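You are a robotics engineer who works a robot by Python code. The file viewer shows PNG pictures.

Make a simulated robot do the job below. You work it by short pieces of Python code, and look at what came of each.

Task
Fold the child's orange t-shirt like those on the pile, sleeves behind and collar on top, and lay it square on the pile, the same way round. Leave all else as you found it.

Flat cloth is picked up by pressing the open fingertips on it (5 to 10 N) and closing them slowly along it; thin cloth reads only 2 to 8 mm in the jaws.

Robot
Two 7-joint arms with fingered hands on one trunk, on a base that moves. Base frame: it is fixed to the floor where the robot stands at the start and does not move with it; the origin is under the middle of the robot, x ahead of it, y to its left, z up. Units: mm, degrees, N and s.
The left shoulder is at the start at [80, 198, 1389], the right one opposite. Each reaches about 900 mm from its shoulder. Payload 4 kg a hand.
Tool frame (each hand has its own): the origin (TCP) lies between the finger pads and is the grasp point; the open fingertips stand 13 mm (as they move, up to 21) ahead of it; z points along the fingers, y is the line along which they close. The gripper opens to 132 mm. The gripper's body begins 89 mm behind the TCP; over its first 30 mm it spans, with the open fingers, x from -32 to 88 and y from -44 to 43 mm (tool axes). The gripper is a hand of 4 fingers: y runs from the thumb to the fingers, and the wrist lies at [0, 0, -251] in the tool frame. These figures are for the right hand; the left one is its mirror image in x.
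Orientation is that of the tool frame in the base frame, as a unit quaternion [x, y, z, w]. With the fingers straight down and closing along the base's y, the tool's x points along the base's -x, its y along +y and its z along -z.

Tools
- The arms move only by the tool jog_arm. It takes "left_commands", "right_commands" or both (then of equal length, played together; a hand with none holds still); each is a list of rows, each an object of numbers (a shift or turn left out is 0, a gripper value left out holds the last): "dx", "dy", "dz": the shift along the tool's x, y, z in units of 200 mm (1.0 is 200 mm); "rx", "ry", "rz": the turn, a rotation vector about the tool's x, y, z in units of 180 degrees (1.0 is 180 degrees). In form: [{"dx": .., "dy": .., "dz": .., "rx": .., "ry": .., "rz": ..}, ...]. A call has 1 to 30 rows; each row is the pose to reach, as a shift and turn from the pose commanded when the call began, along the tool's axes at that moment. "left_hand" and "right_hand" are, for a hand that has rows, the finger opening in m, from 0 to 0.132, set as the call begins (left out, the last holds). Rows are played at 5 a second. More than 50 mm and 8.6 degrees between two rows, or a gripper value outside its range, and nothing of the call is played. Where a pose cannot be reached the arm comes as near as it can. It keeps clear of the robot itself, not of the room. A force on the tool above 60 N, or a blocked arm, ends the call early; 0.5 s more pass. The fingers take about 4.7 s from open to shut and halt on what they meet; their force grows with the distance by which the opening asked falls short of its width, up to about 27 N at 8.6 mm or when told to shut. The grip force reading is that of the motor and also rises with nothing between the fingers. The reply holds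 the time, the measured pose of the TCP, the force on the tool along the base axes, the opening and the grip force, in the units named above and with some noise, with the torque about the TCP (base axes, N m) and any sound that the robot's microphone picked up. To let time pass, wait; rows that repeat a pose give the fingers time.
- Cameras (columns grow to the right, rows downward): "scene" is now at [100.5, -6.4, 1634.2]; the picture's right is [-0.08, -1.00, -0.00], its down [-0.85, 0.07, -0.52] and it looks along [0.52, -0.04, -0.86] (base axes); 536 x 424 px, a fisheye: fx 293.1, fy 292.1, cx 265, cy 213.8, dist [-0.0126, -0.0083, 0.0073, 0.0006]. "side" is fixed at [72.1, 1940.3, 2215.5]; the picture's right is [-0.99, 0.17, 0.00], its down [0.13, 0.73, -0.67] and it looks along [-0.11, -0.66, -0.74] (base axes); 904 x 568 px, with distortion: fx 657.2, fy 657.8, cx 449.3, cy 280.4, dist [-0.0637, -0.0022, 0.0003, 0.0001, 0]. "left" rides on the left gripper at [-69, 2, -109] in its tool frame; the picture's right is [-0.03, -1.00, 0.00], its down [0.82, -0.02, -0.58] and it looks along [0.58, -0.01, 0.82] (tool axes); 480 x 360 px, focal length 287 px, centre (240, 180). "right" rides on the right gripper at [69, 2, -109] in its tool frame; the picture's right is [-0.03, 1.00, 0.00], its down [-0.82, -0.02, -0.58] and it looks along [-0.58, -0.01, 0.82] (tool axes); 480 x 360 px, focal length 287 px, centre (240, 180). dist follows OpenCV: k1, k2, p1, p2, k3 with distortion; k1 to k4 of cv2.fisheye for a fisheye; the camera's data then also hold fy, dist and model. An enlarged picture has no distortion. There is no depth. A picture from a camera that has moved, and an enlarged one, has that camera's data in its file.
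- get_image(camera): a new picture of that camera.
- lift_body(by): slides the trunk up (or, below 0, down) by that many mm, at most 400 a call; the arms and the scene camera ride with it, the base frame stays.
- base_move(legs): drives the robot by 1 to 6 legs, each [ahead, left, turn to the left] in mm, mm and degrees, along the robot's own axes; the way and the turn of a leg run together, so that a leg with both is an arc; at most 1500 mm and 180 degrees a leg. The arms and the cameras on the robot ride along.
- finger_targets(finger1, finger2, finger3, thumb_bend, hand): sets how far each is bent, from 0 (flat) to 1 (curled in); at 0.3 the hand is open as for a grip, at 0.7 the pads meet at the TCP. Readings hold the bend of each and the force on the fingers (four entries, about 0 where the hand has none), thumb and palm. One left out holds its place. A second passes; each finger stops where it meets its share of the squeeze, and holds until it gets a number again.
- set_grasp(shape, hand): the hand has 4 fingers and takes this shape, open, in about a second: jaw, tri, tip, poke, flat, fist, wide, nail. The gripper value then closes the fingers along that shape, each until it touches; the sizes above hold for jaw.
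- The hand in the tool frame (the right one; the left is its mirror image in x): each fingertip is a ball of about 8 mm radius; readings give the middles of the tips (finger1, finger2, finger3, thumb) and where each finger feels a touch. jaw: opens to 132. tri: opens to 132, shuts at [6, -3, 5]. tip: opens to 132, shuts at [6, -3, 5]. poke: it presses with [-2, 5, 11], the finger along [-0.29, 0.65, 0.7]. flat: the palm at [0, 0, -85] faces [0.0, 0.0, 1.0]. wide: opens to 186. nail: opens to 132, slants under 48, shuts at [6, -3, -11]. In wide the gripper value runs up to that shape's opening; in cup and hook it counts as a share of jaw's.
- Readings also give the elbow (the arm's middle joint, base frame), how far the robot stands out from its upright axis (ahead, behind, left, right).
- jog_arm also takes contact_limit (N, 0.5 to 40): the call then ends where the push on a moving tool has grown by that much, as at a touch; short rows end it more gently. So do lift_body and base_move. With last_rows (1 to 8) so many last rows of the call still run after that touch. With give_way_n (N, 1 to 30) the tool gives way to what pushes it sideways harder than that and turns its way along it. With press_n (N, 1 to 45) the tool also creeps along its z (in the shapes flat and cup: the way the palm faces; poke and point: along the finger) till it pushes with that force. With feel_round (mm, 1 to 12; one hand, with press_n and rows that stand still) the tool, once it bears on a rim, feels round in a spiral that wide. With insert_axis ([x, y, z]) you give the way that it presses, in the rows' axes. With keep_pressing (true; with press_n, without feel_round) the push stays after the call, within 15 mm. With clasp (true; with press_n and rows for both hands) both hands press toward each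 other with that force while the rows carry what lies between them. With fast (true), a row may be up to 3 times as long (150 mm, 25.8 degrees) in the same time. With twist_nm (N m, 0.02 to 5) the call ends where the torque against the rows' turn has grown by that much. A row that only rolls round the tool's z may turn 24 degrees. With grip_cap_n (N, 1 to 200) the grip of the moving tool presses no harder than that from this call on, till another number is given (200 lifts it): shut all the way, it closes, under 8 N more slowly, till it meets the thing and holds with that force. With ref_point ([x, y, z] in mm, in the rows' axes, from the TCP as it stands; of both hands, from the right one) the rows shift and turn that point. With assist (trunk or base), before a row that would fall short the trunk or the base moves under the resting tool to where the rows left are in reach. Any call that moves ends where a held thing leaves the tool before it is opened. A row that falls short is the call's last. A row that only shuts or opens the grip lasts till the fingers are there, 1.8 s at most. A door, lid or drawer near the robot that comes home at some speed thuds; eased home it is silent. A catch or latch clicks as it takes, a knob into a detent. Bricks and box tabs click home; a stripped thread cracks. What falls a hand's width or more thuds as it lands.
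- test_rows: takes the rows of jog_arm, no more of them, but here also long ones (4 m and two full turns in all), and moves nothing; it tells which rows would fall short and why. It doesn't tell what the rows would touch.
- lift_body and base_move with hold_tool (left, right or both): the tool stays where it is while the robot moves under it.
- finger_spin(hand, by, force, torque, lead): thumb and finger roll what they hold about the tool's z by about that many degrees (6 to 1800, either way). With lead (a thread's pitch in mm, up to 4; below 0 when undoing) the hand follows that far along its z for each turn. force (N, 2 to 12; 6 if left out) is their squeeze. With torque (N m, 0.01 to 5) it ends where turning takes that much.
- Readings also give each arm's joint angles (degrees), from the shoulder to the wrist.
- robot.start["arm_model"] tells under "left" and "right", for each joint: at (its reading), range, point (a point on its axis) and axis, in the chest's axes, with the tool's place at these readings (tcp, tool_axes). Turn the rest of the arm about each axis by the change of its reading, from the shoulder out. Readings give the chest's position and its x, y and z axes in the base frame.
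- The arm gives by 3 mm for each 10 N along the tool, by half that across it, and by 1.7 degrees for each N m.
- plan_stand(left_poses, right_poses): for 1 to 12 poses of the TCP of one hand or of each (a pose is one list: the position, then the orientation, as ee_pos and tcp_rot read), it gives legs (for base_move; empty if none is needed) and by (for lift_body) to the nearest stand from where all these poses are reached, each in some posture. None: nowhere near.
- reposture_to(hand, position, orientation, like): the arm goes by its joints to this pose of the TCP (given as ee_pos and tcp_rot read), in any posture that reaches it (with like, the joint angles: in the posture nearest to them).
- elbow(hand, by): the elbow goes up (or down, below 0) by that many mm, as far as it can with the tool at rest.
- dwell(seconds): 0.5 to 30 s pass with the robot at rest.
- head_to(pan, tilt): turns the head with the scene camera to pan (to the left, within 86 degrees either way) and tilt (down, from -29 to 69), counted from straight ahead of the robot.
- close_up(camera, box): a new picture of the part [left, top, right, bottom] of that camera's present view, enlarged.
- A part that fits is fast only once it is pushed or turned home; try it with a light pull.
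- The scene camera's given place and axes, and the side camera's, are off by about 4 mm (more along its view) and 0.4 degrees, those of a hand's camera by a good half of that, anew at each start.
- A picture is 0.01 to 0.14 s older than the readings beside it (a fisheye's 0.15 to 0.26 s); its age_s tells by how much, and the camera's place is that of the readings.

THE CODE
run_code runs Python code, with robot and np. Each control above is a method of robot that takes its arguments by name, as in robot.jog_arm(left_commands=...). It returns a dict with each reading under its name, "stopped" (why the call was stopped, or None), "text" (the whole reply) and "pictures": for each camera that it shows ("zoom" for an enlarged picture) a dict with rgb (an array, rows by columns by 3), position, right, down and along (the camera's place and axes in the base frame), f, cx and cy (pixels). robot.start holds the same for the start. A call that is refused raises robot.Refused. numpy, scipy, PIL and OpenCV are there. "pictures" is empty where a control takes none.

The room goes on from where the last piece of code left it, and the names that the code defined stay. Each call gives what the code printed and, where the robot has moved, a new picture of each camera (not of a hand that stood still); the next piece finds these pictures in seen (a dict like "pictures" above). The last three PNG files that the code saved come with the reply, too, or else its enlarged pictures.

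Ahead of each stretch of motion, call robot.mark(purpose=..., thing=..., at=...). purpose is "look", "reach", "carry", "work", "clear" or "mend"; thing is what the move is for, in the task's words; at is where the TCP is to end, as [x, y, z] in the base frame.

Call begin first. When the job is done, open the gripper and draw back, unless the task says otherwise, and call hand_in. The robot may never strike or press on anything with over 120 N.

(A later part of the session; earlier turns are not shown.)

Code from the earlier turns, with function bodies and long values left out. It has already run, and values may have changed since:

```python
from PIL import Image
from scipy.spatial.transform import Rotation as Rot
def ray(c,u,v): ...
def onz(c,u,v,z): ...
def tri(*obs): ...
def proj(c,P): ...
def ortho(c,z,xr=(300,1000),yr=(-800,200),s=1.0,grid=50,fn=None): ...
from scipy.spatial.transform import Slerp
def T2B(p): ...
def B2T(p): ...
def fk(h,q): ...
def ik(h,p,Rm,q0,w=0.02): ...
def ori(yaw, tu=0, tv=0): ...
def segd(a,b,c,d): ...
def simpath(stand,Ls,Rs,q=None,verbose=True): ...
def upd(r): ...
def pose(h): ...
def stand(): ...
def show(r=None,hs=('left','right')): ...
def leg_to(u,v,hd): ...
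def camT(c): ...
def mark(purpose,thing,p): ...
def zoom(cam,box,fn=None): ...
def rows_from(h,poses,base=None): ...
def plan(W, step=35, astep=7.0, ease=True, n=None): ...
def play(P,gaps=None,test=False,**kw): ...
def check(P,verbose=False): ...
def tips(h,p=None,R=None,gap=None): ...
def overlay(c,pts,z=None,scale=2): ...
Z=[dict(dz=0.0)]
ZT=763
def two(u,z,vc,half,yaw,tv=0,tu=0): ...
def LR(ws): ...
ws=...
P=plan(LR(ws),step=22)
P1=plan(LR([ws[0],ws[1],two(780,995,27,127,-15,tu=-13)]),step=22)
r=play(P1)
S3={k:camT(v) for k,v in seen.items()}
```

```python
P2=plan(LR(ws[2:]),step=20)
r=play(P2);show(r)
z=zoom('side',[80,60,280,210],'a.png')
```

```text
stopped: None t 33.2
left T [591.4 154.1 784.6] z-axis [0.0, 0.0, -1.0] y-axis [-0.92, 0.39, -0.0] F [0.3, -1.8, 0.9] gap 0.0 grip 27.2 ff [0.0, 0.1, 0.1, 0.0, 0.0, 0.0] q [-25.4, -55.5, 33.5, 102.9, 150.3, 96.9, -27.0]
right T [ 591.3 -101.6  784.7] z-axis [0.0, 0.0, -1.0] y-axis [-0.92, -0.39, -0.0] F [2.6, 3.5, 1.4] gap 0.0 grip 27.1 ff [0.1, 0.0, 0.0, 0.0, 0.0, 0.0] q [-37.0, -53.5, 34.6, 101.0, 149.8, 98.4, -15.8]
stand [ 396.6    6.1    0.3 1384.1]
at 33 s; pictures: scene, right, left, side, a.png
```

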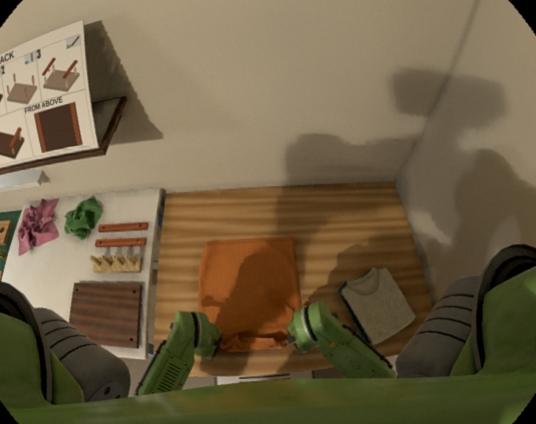

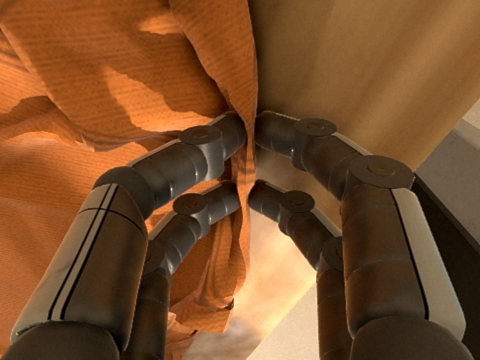

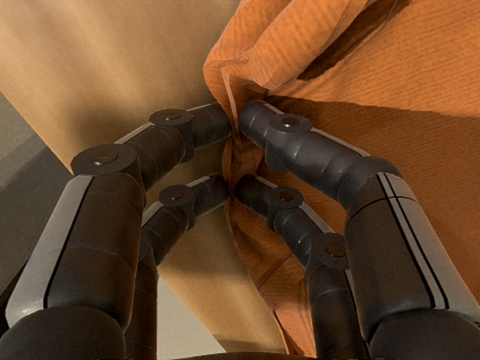

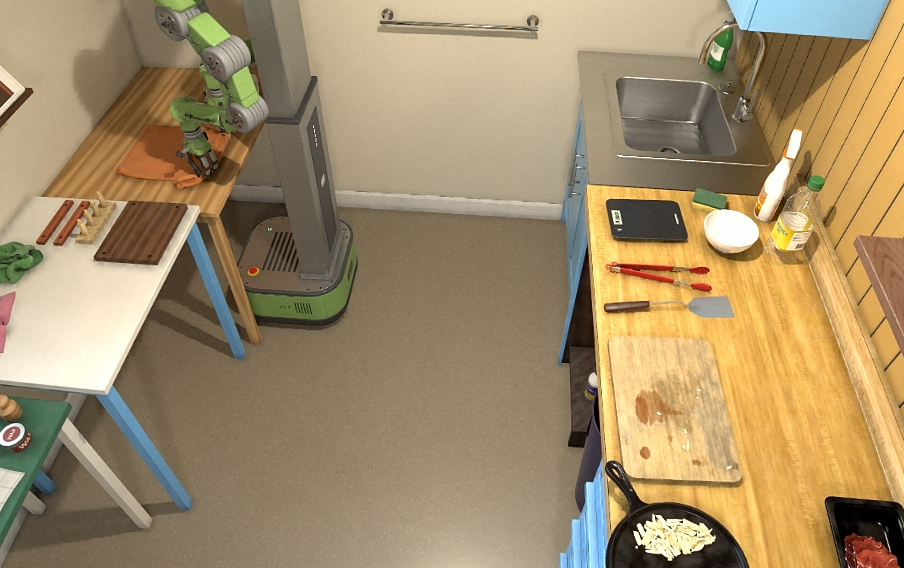

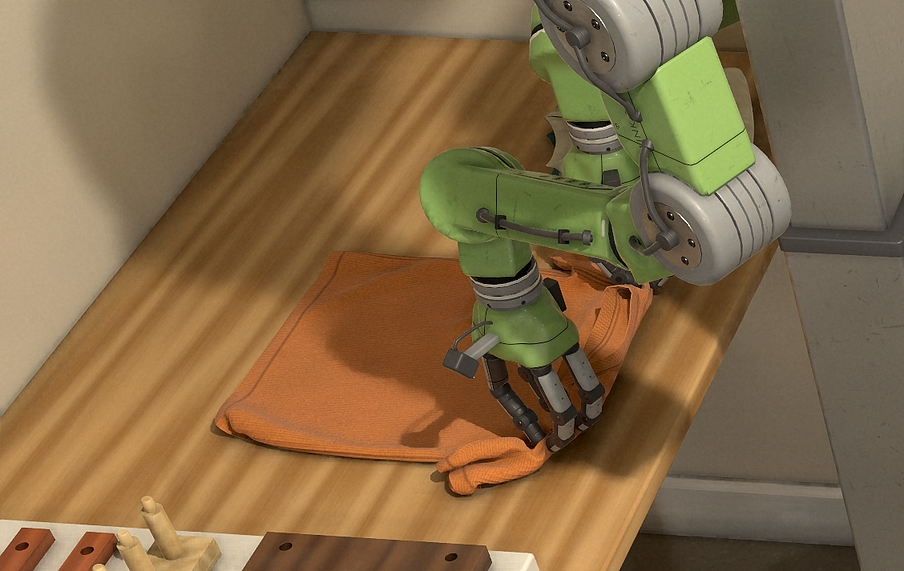

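```python
zp=zoom('scene',[325,255,425,355])
ortho(zp,788,xr=(490,830),yr=(-560,-200),s=2.4,grid=20,fn='a.png')
zs=zoom('scene',[170,220,340,380])
ortho(zs,ZT+3,xr=(470,1030),yr=(-280,330),s=1.5,fn='b.png');
Image.fromarray(zp['rgb']).save('c.png')
```

```text
at 33 s; pictures: a.png, b.png, c.png
```

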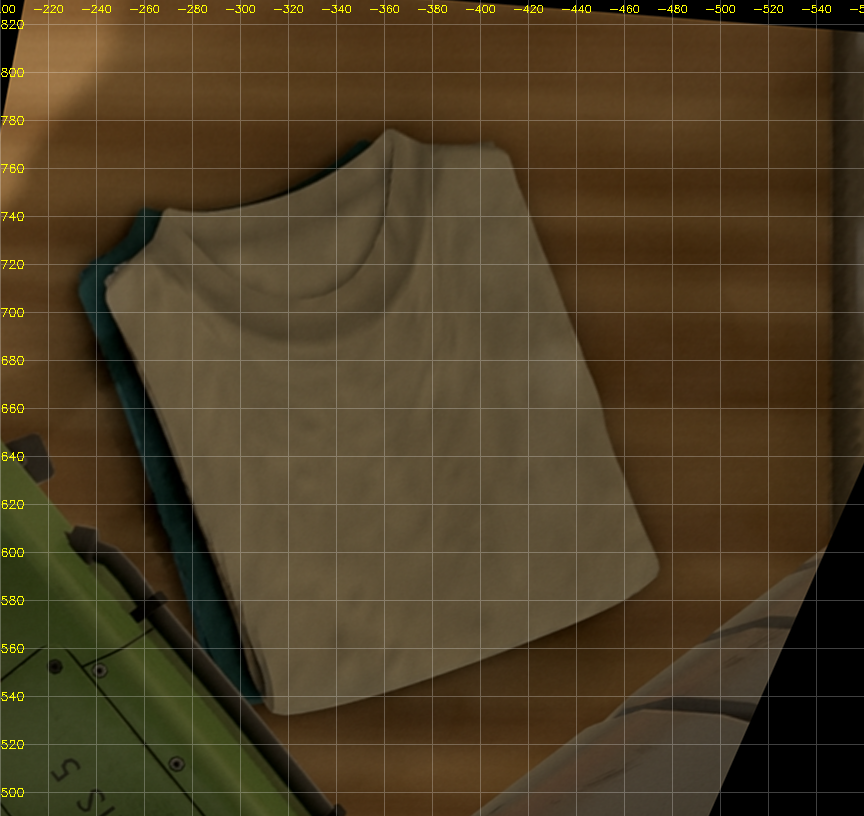

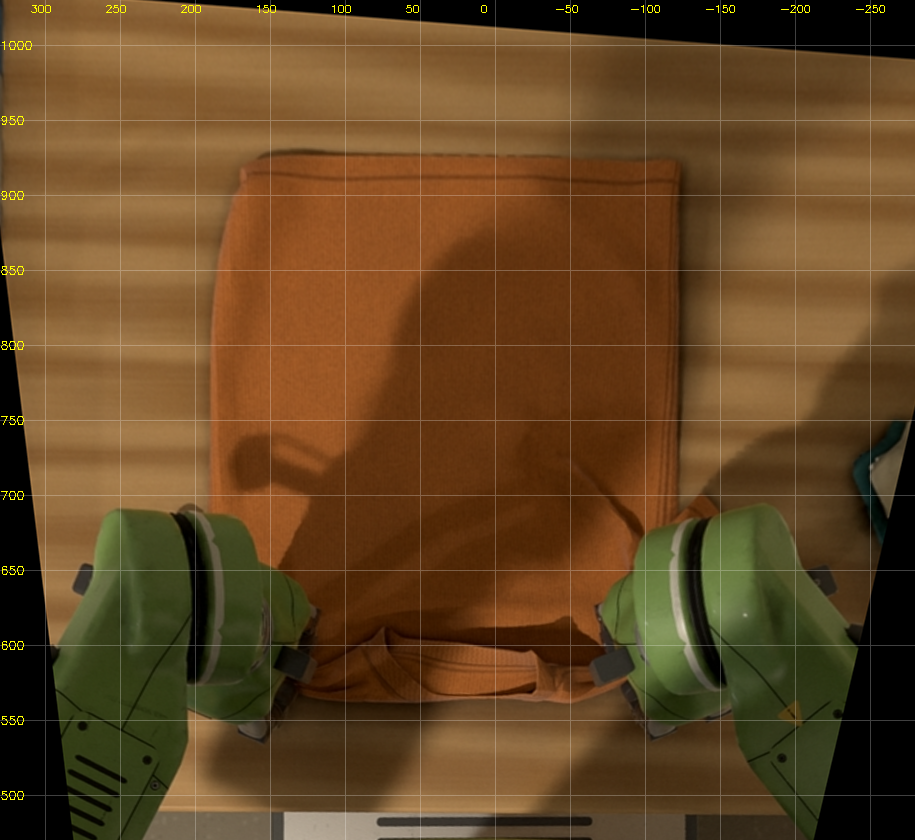

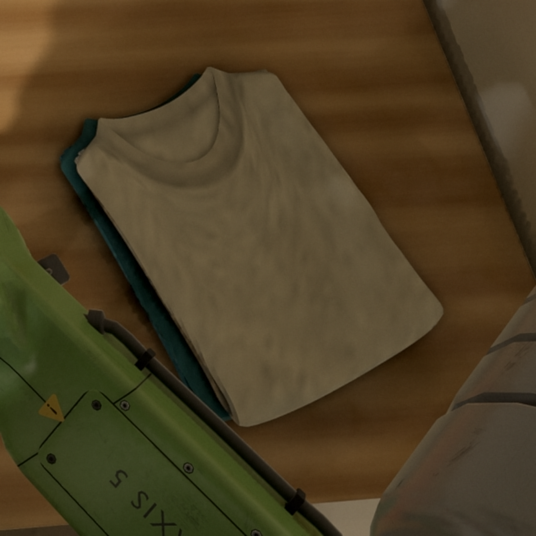

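```python
mark('clear','orange t-shirt',[591,154,785])
r=upd(robot.jog_arm(left_commands=Z*6,right_commands=Z*6,left_hand=0.04,right_hand=0.04));show(r)
z=zoom('side',[130,100,260,200],'a.png')
zs=zoom('scene',[170,220,340,380])
ortho(zs,ZT+3,xr=(470,1030),yr=(-280,330),s=1.5,fn='b.png');
```

```text
stopped: None t 36.0
left T [592.3 154.6 784.4] z-axis [0.0, 0.0, -1.0] y-axis [-0.92, 0.39, 0.0] F [0.1, 0.0, 1.4] gap 41.3 grip 0.0 ff [0.0, 0.1, 0.0, 0.0, 0.0, 0.1] q [-25.2, -55.4, 33.6, 102.7, 150.2, 97.1, -27.4]
right T [ 592.  -101.9  783.7] z-axis [0.0, -0.0, -1.0] y-axis [-0.92, -0.39, -0.0] F [1.6, 0.5, 1.4] gap 40.6 grip 0.0 ff [0.0, 0.1, 0.0, 0.1, 0.1, 0.1] q [-36.7, -53.4, 34.8, 100.5, 149.7, 98.4, -16.2]
stand [ 396.6    6.1    0.3 1384.1]
at 36 s; pictures: scene, right, left, side, a.png, b.png
```

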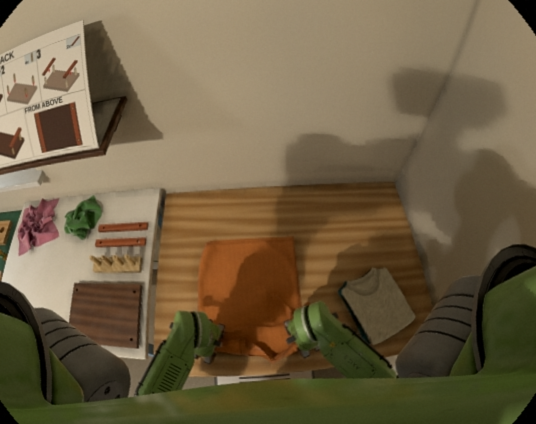

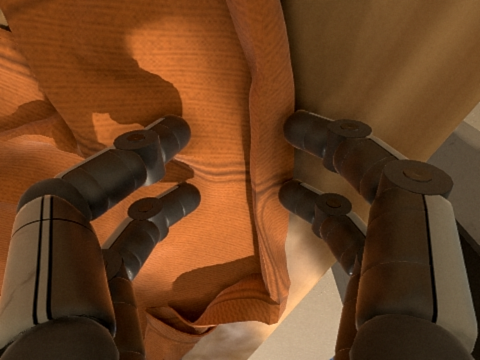

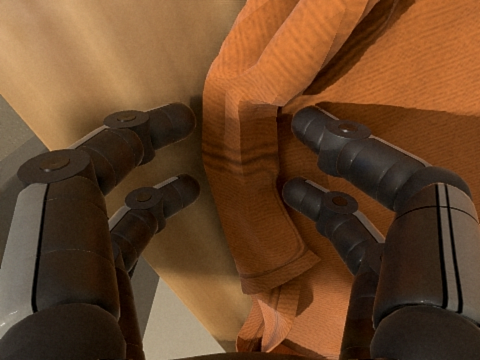

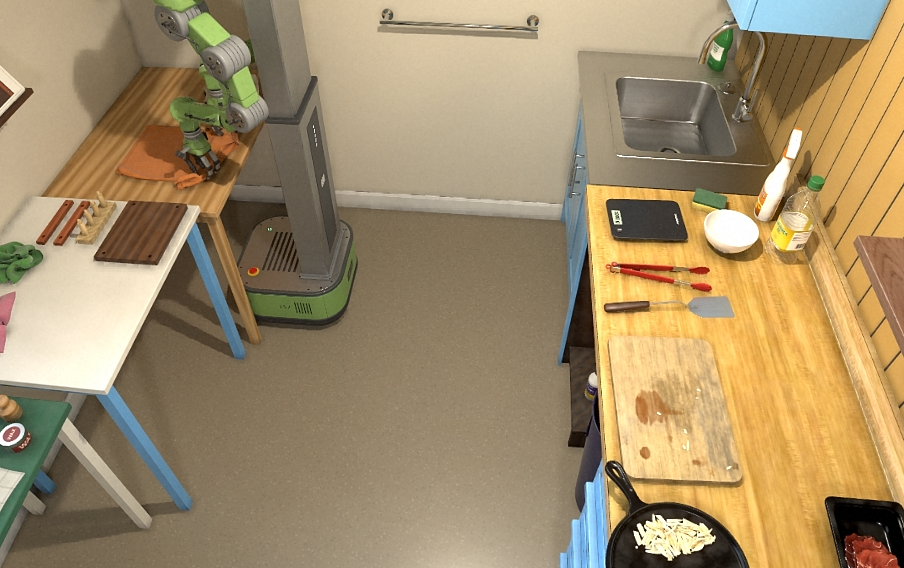

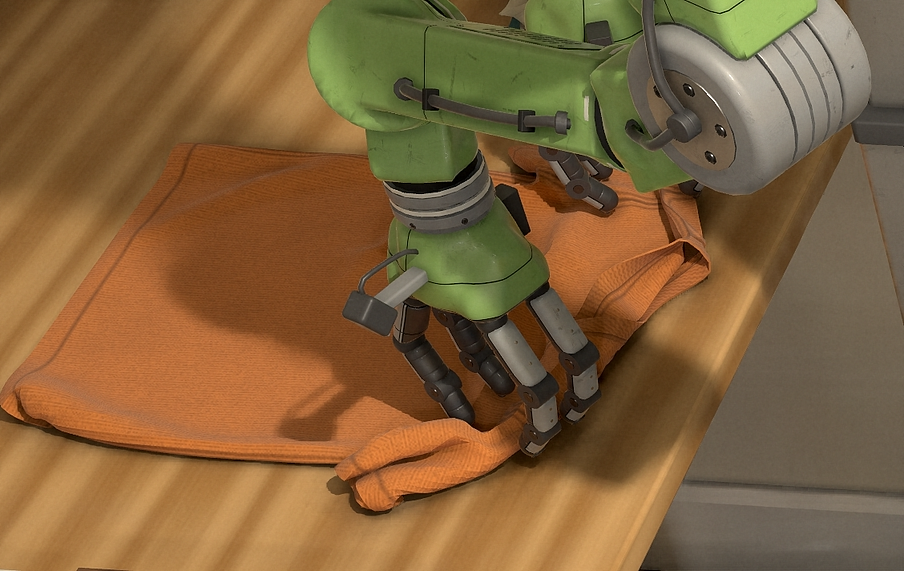

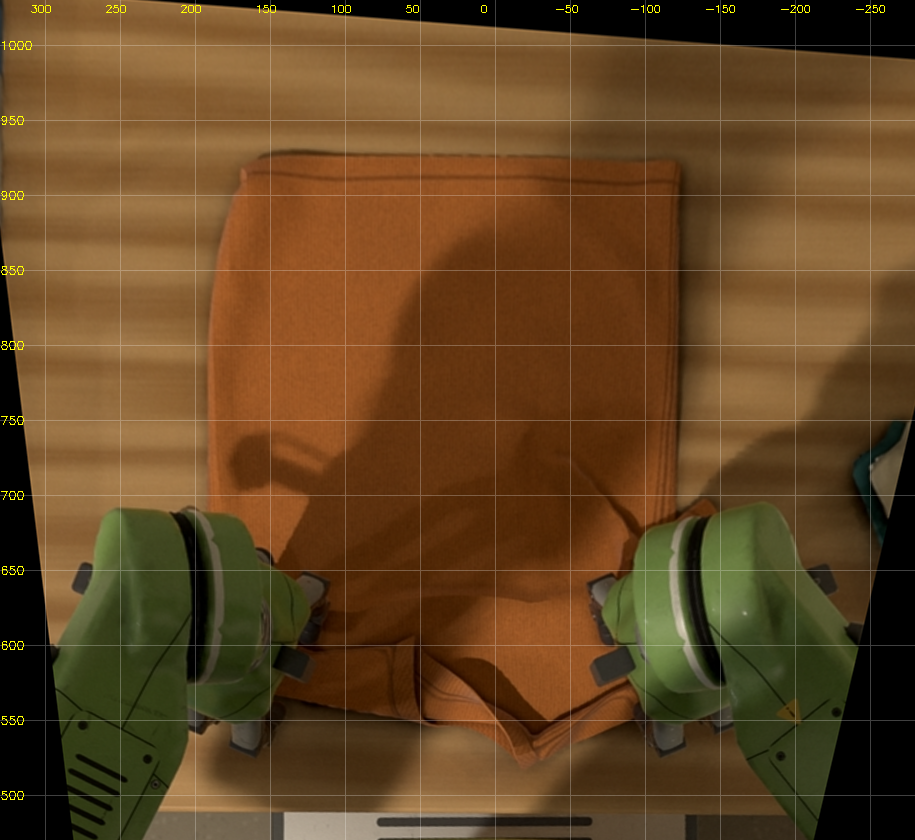

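```python
P=plan(LR([two(586,781.5,26.5,130,-23),two(558,781.5,26.5,138,-23)]),step=9)
check(P);print(play(P,test=True))
mark('work','orange t-shirt',[558,164,781])
r=play(P);show(r)
z=zoom('side',[130,100,260,200],'a.png')
zs=zoom('scene',[170,220,340,380])
ortho(zs,ZT+3,xr=(470,1030),yr=(-280,330),s=1.5,fn='b.png');
```

```text
rows 7 ik err 0.0 clr 157 [-26. -60.  31. 106. 153.  92. -25.] [-44. -57.  32. 104. 152.  95.  -7.]
every row is in reach
left fingertips at the last pose, as now bent (base frame): [[571.0, 49.0, 776.0], [548.0, 20.0, 776.0], [593.0, -15.0, 776.0], [615.0, 14.0, 776.0]]
right fingertips at the last pose, as now bent (base frame): [[487.0, -271.0, 777.0], [481.0, -236.0, 777.0], [537.0, -227.0, 776.0], [542.0, -264.0, 777.0]]
stopped: None t 37.8
left T [558.4 163.9 781.5] z-axis [0.0, -0.0, -1.0] y-axis [-0.92, 0.4, -0.0] F [0.6, -0.7, 1.4] gap 41.3 grip 0.1 ff [0.0, 0.0, 0.0, 0.1, 0.1, 0.1] q [-27.5, -60.0, 30.7, 106.3, 152.9, 91.7, -23.5]
right T [ 558.6 -111.1  781.4] z-axis [-0.01, -0.0, -1.0] y-axis [-0.92, -0.39, 0.01] F [2.9, 1.9, 1.1] gap 40.6 grip 0.0 ff [0.0, 0.0, 0.0, 0.0, 0.0, 0.0] q [-42.5, -57.4, 32.4, 104.0, 151.6, 94.9, -8.9]
stand [ 396.6    6.1    0.3 1384.1]
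at 38 s; pictures: scene, right, left, side, a.png, b.png
```

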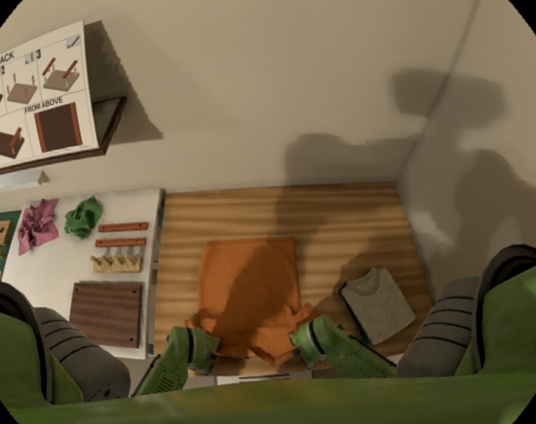

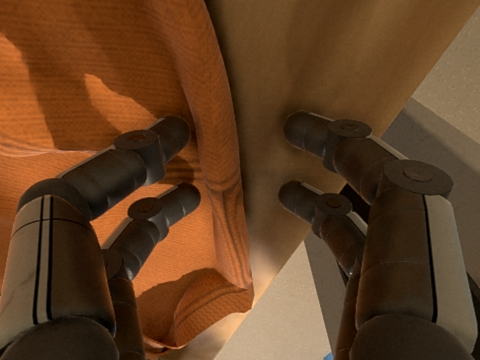

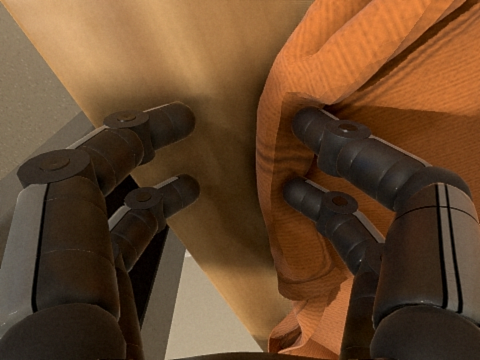

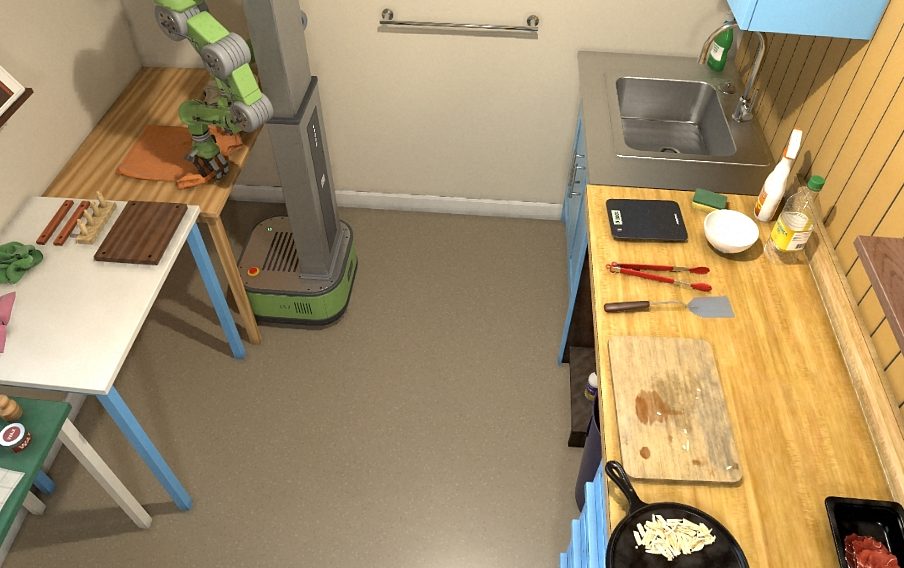

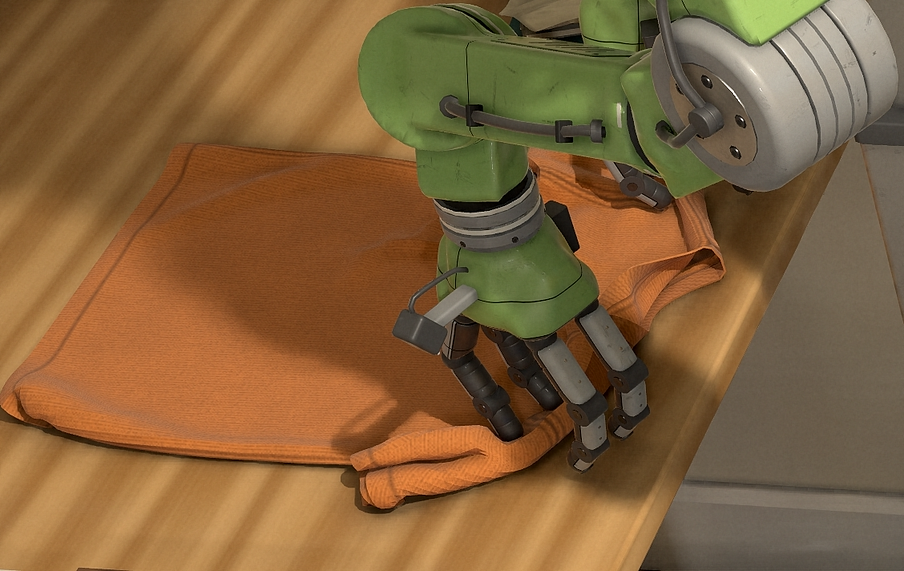

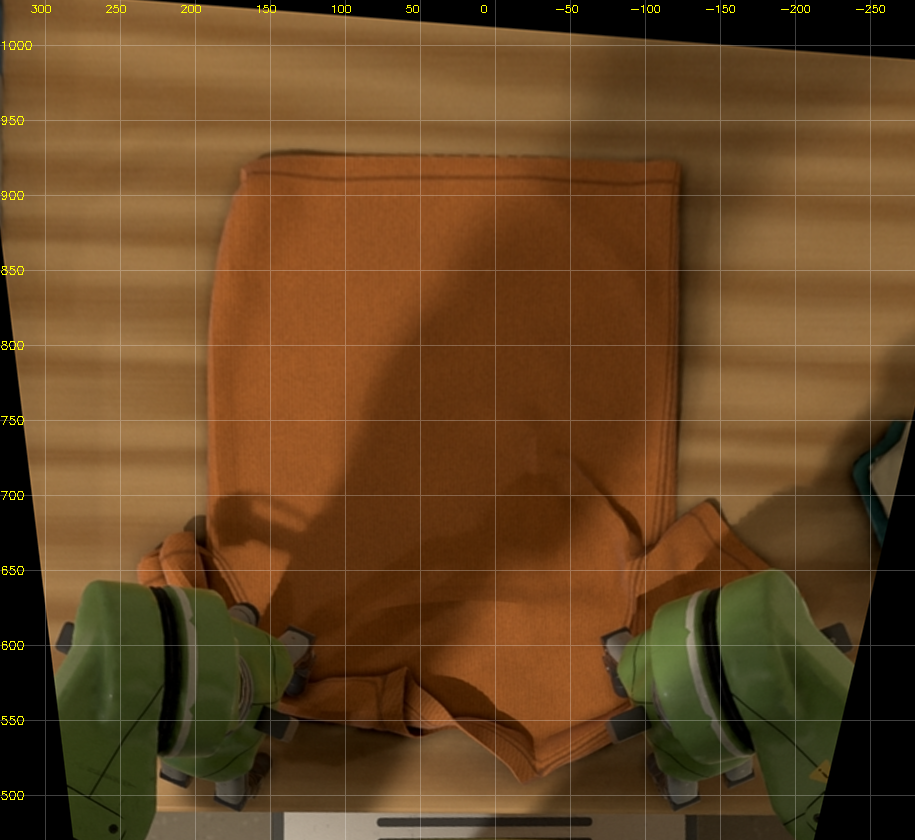

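```python
mark('work','orange t-shirt',[498,164,781])
r=upd(robot.base_move(legs=[[-60,0,0]]));show(r)
z=zoom('side',[130,100,260,200],'a.png')
zs=zoom('scene',[170,200,340,370])
ortho(zs,ZT+3,xr=(470,1030),yr=(-280,330),s=1.5,fn='b.png');
```

```text
stopped: None t 40.2
left T [494.7 163.5 781.7] z-axis [-0.0, -0.01, -1.0] y-axis [-0.92, 0.4, -0.0] F [-0.8, -1.1, 1.4] gap 41.3 grip 0.1 ff [0.0, 0.1, 0.0, 0.0, 0.0, 0.0] q [-27.3, -60.0, 30.8, 106.2, 153.0, 92.1, -23.8]
right T [ 495.3 -111.4  781.9] z-axis [-0.0, -0.0, -1.0] y-axis [-0.92, -0.39, 0.0] F [1.1, 1.4, 1.3] gap 41.0 grip 0.1 ff [0.1, 0.0, 0.1, 0.0, 0.0, 0.1] q [-42.7, -57.4, 32.4, 104.0, 151.6, 94.9, -8.7]
stand [ 335.4   12.3    0.4 1384.2]
at 40 s; pictures: scene, right, left, side, a.png, b.png
```

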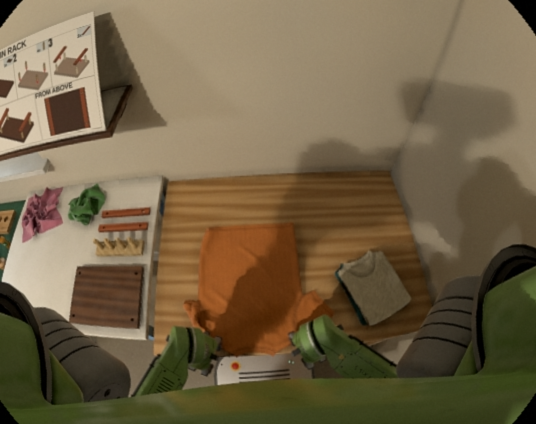

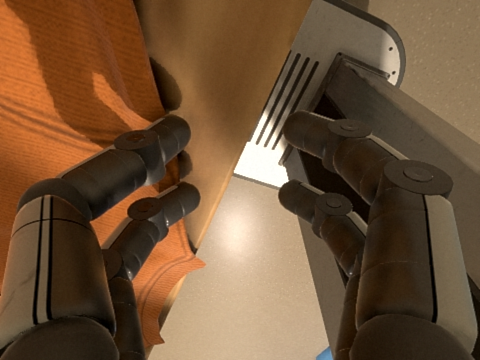

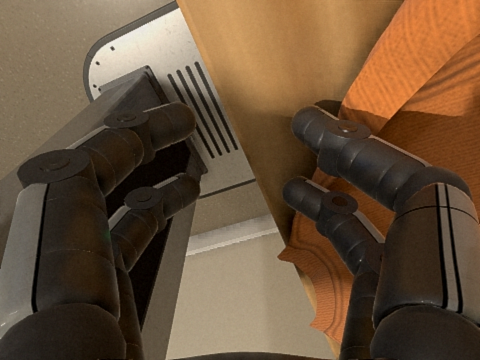

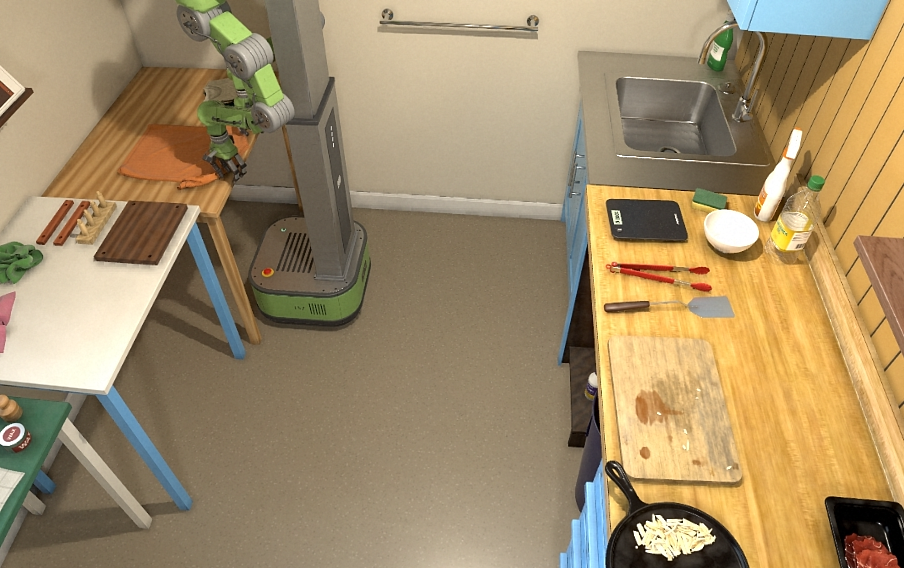

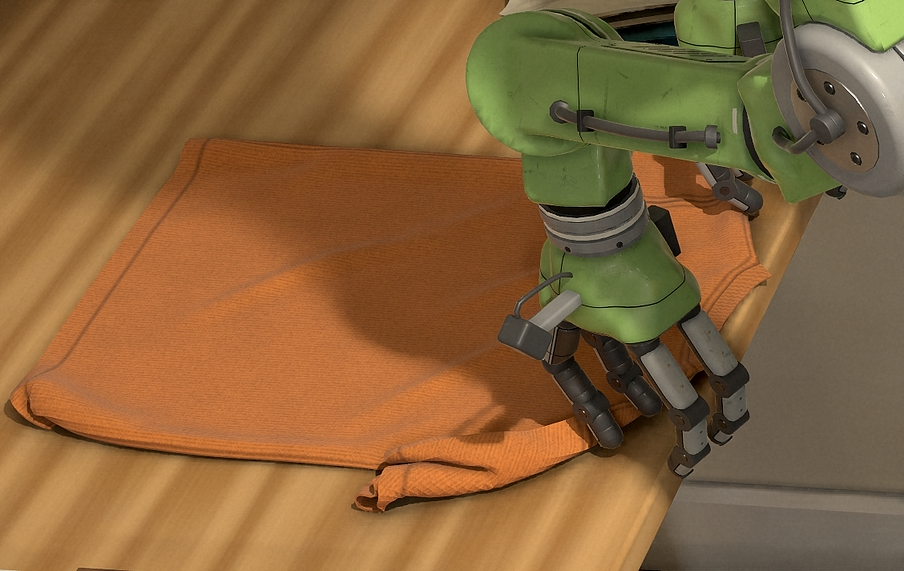

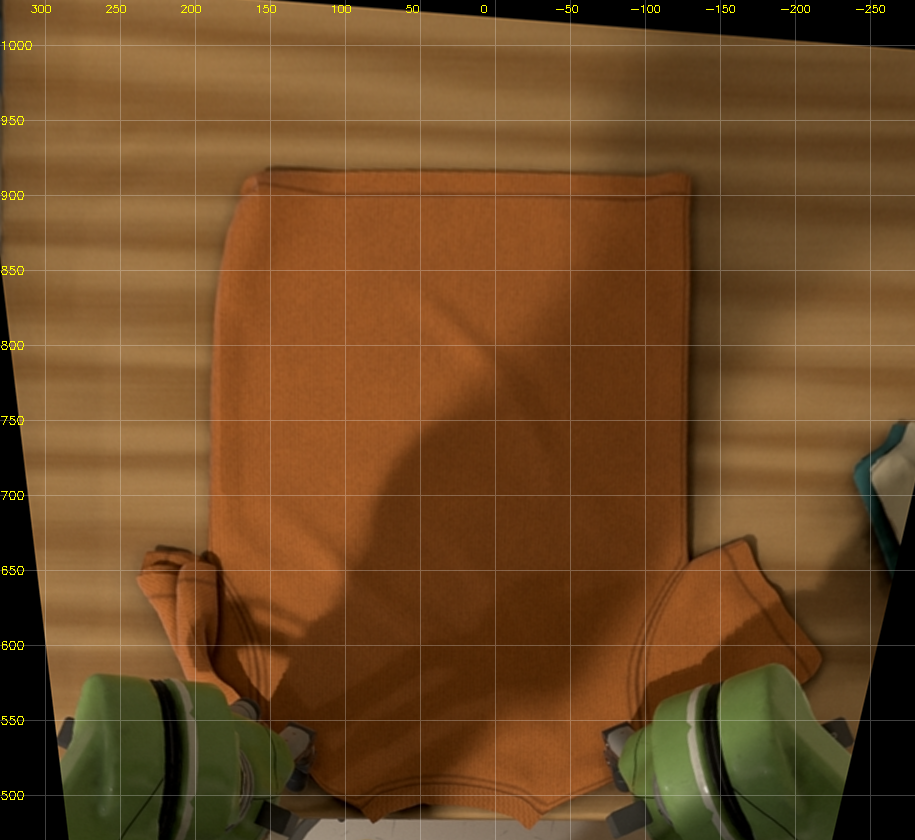

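```python
za=zoom('side',[165,160,225,200],'a.png')
zb=zoom('scene',[175,280,235,340],'b.png')
zc=zoom('side',[110,150,170,190],'c.png')
ortho(zb,ZT+12,xr=(520,720),yr=(100,300),s=4,grid=20,fn='b.png');
```

```text
at 40 s; pictures: a.png, c.png, b.png
```

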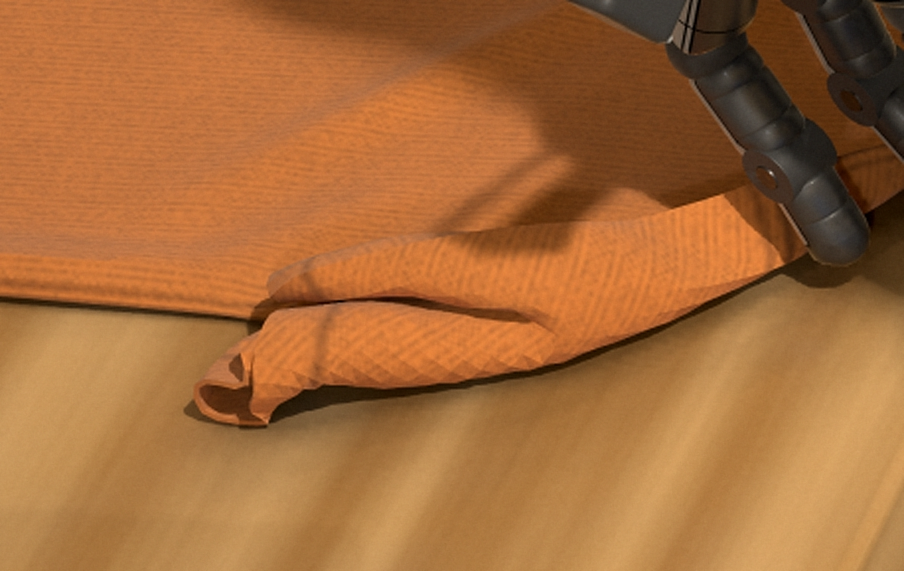

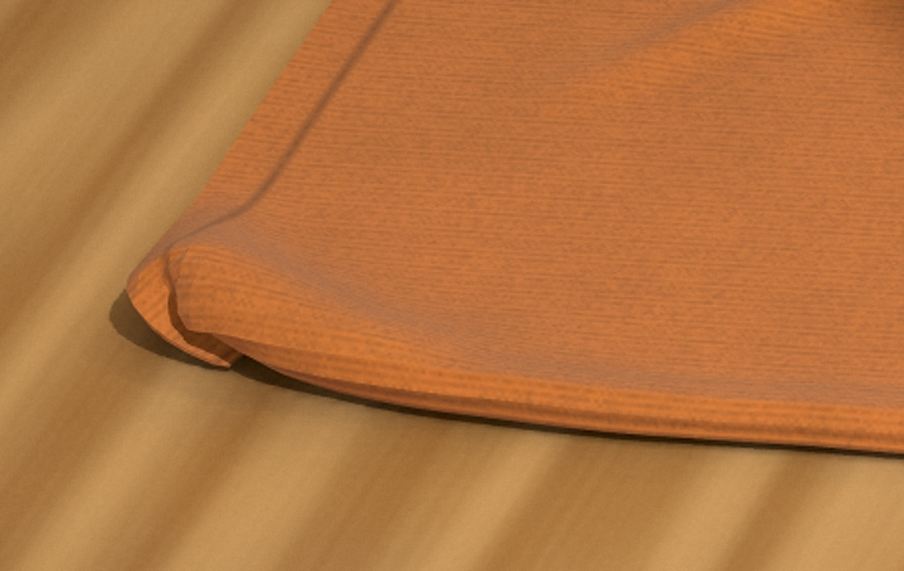

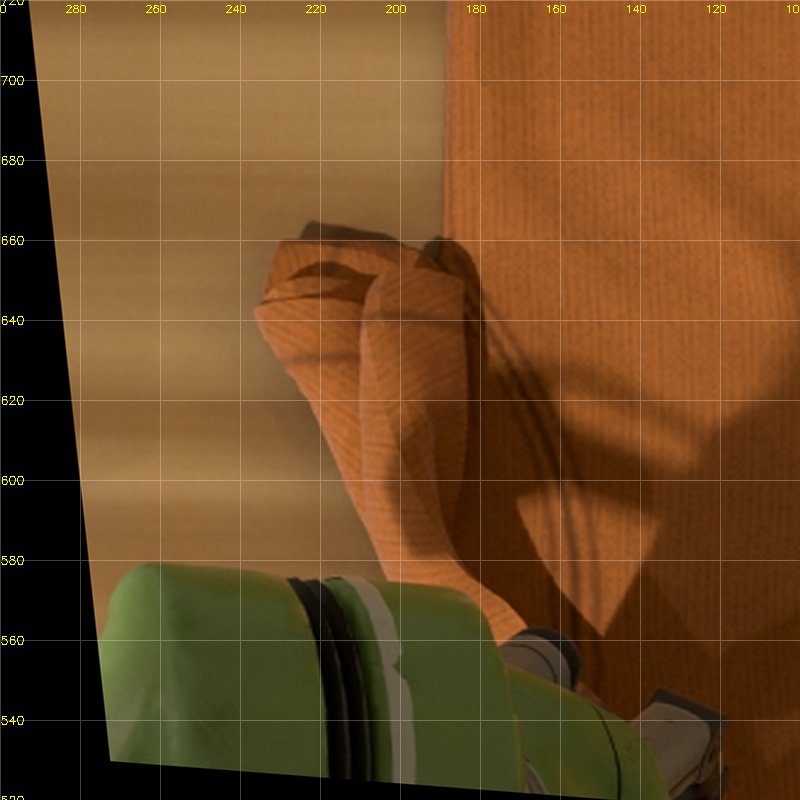

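```python
def base_clear(u,v,hd):
    Rz=Rot.from_euler('z',-hd,degrees=True).as_matrix()[:2,:2]
    def sdf(p):
        q=np.abs(Rz@(np.array(p)-[u,v]))-[125,120];return np.linalg.norm(np.maximum(q,0))+min(max(q),0)-95
    legs=min(sdf(p) for p in [(540,308),(540,-530),(590,390)])-25
    a=np.radians(hd);ext=125*abs(np.sin(a))+120*abs(np.cos(a))+95
    wall=v-ext+555
    col=485-max(u+x*np.cos(a)-y*np.sin(a) for x in(-65,-200) for y in(-90,90))
    return legs,wall,col
def quick(st,far,near,Fp,Np):
    u,v,hd=st;a=np.radians(hd);c=np.array([u,v]);ex=np.array([np.cos(a),np.sin(a)]);ey=np.array([-np.sin(a),np.cos(a)])
    sh={'left':c+80*ex+198*ey,'right':c+80*ex-198*ey}
    rf=[np.linalg.norm(np.array(p)-sh[far]) for p in Fp];rn=[np.linalg.norm(np.array(p)-sh[near]) for p in Np]
    cl=[]
    for f,n in zip(Fp,Np):
        d=np.array(f)-sh[far];d/=np.linalg.norm(d);w=np.array(n)-sh[far];cl.append((d[0]*w[1]-d[1]*w[0])*(1 if far=='right' else -1))
    return max(rf),min(rn),max(rn),min(cl)
for name,Fp,Np in [('right flap',[(887,-113),(887,-10)],[(603,-182),(603,60)]),('left flap',[(887,165),(887,68)],[(603,240),(603,-2)])]:
  for far,near in(('left','right'),('right','left')):
    res=[]
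    for u in range(250,520,15):
      for v in range(-330,260,15):
        for hd in range(-60,61,5):
            if min(base_clear(u,v,hd))<35: continue
            rf,rn,rn2,cl=quick((u,v,hd),far,near,Fp,Np)
            if rf<540 and rn>150 and rn2<520: res.append((round(cl),u,v,hd,round(rf),round(rn)))
    res.sort(reverse=True);print(name,'far',far,res[:2],[x for x in res if abs(x[3])<=30][:1],[x for x in res if abs(x[3])<=20][:1])
```

```text
right flap far left [(108, 445, 45, -20, 436, 151), (106, 445, 45, -25, 417, 170)] [(108, 445, 45, -20, 436, 151)] [(108, 445, 45, -20, 436, 151)]
right flap far right [(166, 475, -255, 20, 485, 158), (159, 460, -255, 30, 457, 201)] [(166, 475, -255, 20, 485, 158)] [(166, 475, -255, 20, 485, 158)]
left flap far left [(7, 250, 225, -50, 488, 455), (6, 250, 240, -55, 482, 474)] [(4, 250, 165, -30, 521, 385)] [(1, 265, 135, -20, 530, 339)]
left flap far right [(191, 460, -165, 30, 529, 179), (189, 445, -180, 35, 531, 208)] [(191, 460, -165, 30, 529, 179)] [(181, 475, -120, 20, 519, 154)]
at 40 s; pictures: none, as the robot has not moved
```

```python
d=np.array([-0.54,0.84,0]);Rb=ori(-57,tu=20*0.54,tv=-20*0.84)
def tcp_for(m,R,off): return np.array(m,float)-R@np.array(off,float)
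off=(0,-28.5,5)
a0=tcp_for((631,155,777),Rb,off);a1=tcp_for((566,256,777),Rb,off)
print(a0,a1,tips('left',a0,Rb),tips('left',a1,Rb))
pl,Rl=pose('left');pr,Rr=pose('right')
Rm=Slerp([0,1],Rot.from_matrix([Rl,Rb]))([0.15,0.85]).as_matrix()
P=plan({'left':[(pl+[5,0,38],Rm[0]),(a0+[-12,0,42],Rm[1]),(a0,Rb)],'right':[(pr+[8,0,40],Rr),((570,-150,865),ori(23)),((590,-160,880),ori(23))]},step=22)
check(P);print(play(P,test=True))
```

```text
[617.3 176.  791.4] [552.3 277.  791.4] [[617.4 209.8 796.5]
 [586.8 190.1 796.7]
 [615.8 145.  776.3]
 [645.6 165.4 777. ]] [[552.4 310.8 796.5]
 [521.8 291.1 796.7]
 [550.8 246.  776.3]
 [580.6 266.4 777. ]]
rows 11 ik err 0.0 clr 162 [-23. -37.  51.  70. 125. 125. -78.] [ -7. -60.  53. 104. 139. 120. -56.]
every row is in reach
left fingertips at the last pose, as now bent (base frame): [[652.0, 46.0, 795.0], [618.0, 34.0, 796.0], [635.0, -17.0, 776.0], [669.0, -4.0, 776.0]]
right fingertips at the last pose, as now bent (base frame): [[508.0, -327.0, 874.0], [502.0, -291.0, 874.0], [558.0, -283.0, 874.0], [563.0, -320.0, 874.0]]
at 40 s; pictures: scene, side
```

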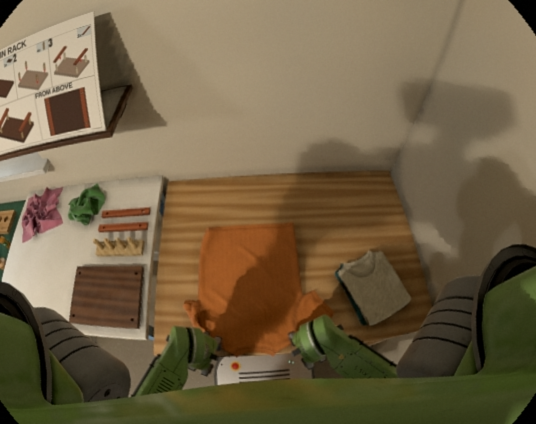

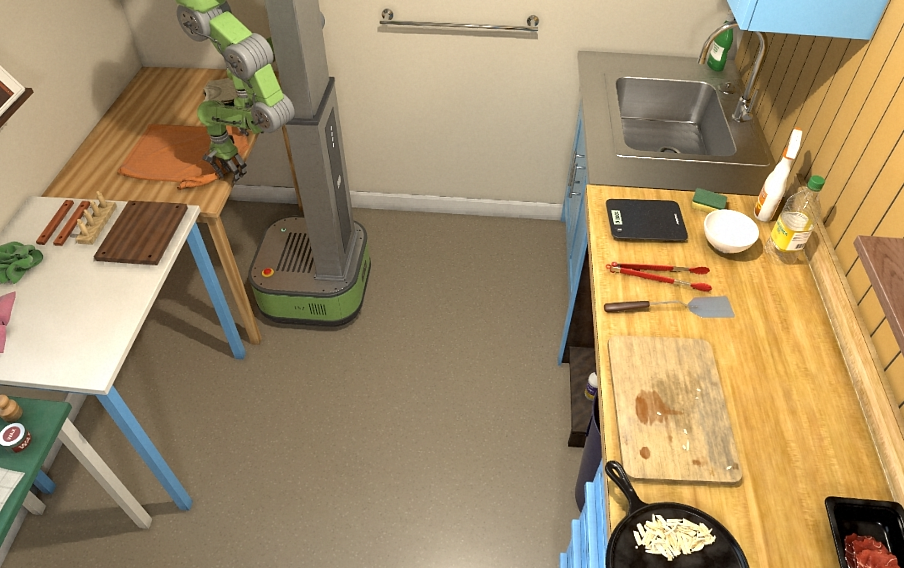

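```python
mark('mend','orange t-shirt',a0)
r=play(P);show(r)
P=plan({'left':[(a1,Rb)]},step=14)
check(P)
mark('mend','orange t-shirt',a1)
r=play(P);show(r,('left',))
za=zoom('side',[150,130,240,205],'a.png')
```

```text
stopped: None t 43.6
left T [619.8 176.4 790.4] z-axis [-0.19, 0.29, -0.94] y-axis [-0.51, 0.79, 0.34] F [0.8, 0.1, 1.6] gap 41.3 grip 0.0 ff [0.1, 0.1, 0.1, 0.0, 0.1, 0.1] q [-22.7, -34.1, 43.6, 76.8, 122.0, 129.1, -81.9]
right T [ 593.  -160.1  879.1] z-axis [-0.01, -0.0, -1.0] y-axis [-0.92, -0.39, 0.01] F [1.3, 2.3, 3.6] gap 41.0 grip 0.1 ff [0.0, 0.1, 0.1, 0.1, 0.0, 0.0] q [-8.8, -60.6, 54.6, 103.4, 138.6, 120.8, -55.3]
stand [ 335.9   12.3    0.4 1380.4]
rows 11 ik err 0.0 clr 179 [ -2. -50.  43.  90. 125. 116. -93.] [ -8. -60.  55. 103. 138. 121. -57.]
stopped: None t 46.1
left T [551.3 277.  791.2] z-axis [-0.19, 0.29, -0.94] y-axis [-0.51, 0.79, 0.34] F [0.6, -0.9, 0.8] gap 41.3 grip 0.1 ff [0.1, 0.0, 0.0, 0.1, 0.1, 0.0] q [-1.1, -50.1, 42.7, 90.2, 125.1, 115.4, -94.0]
stand [ 335.9   12.3    0.4 1380.4]
at 46 s; pictures: scene, right, left, side, a.png
```

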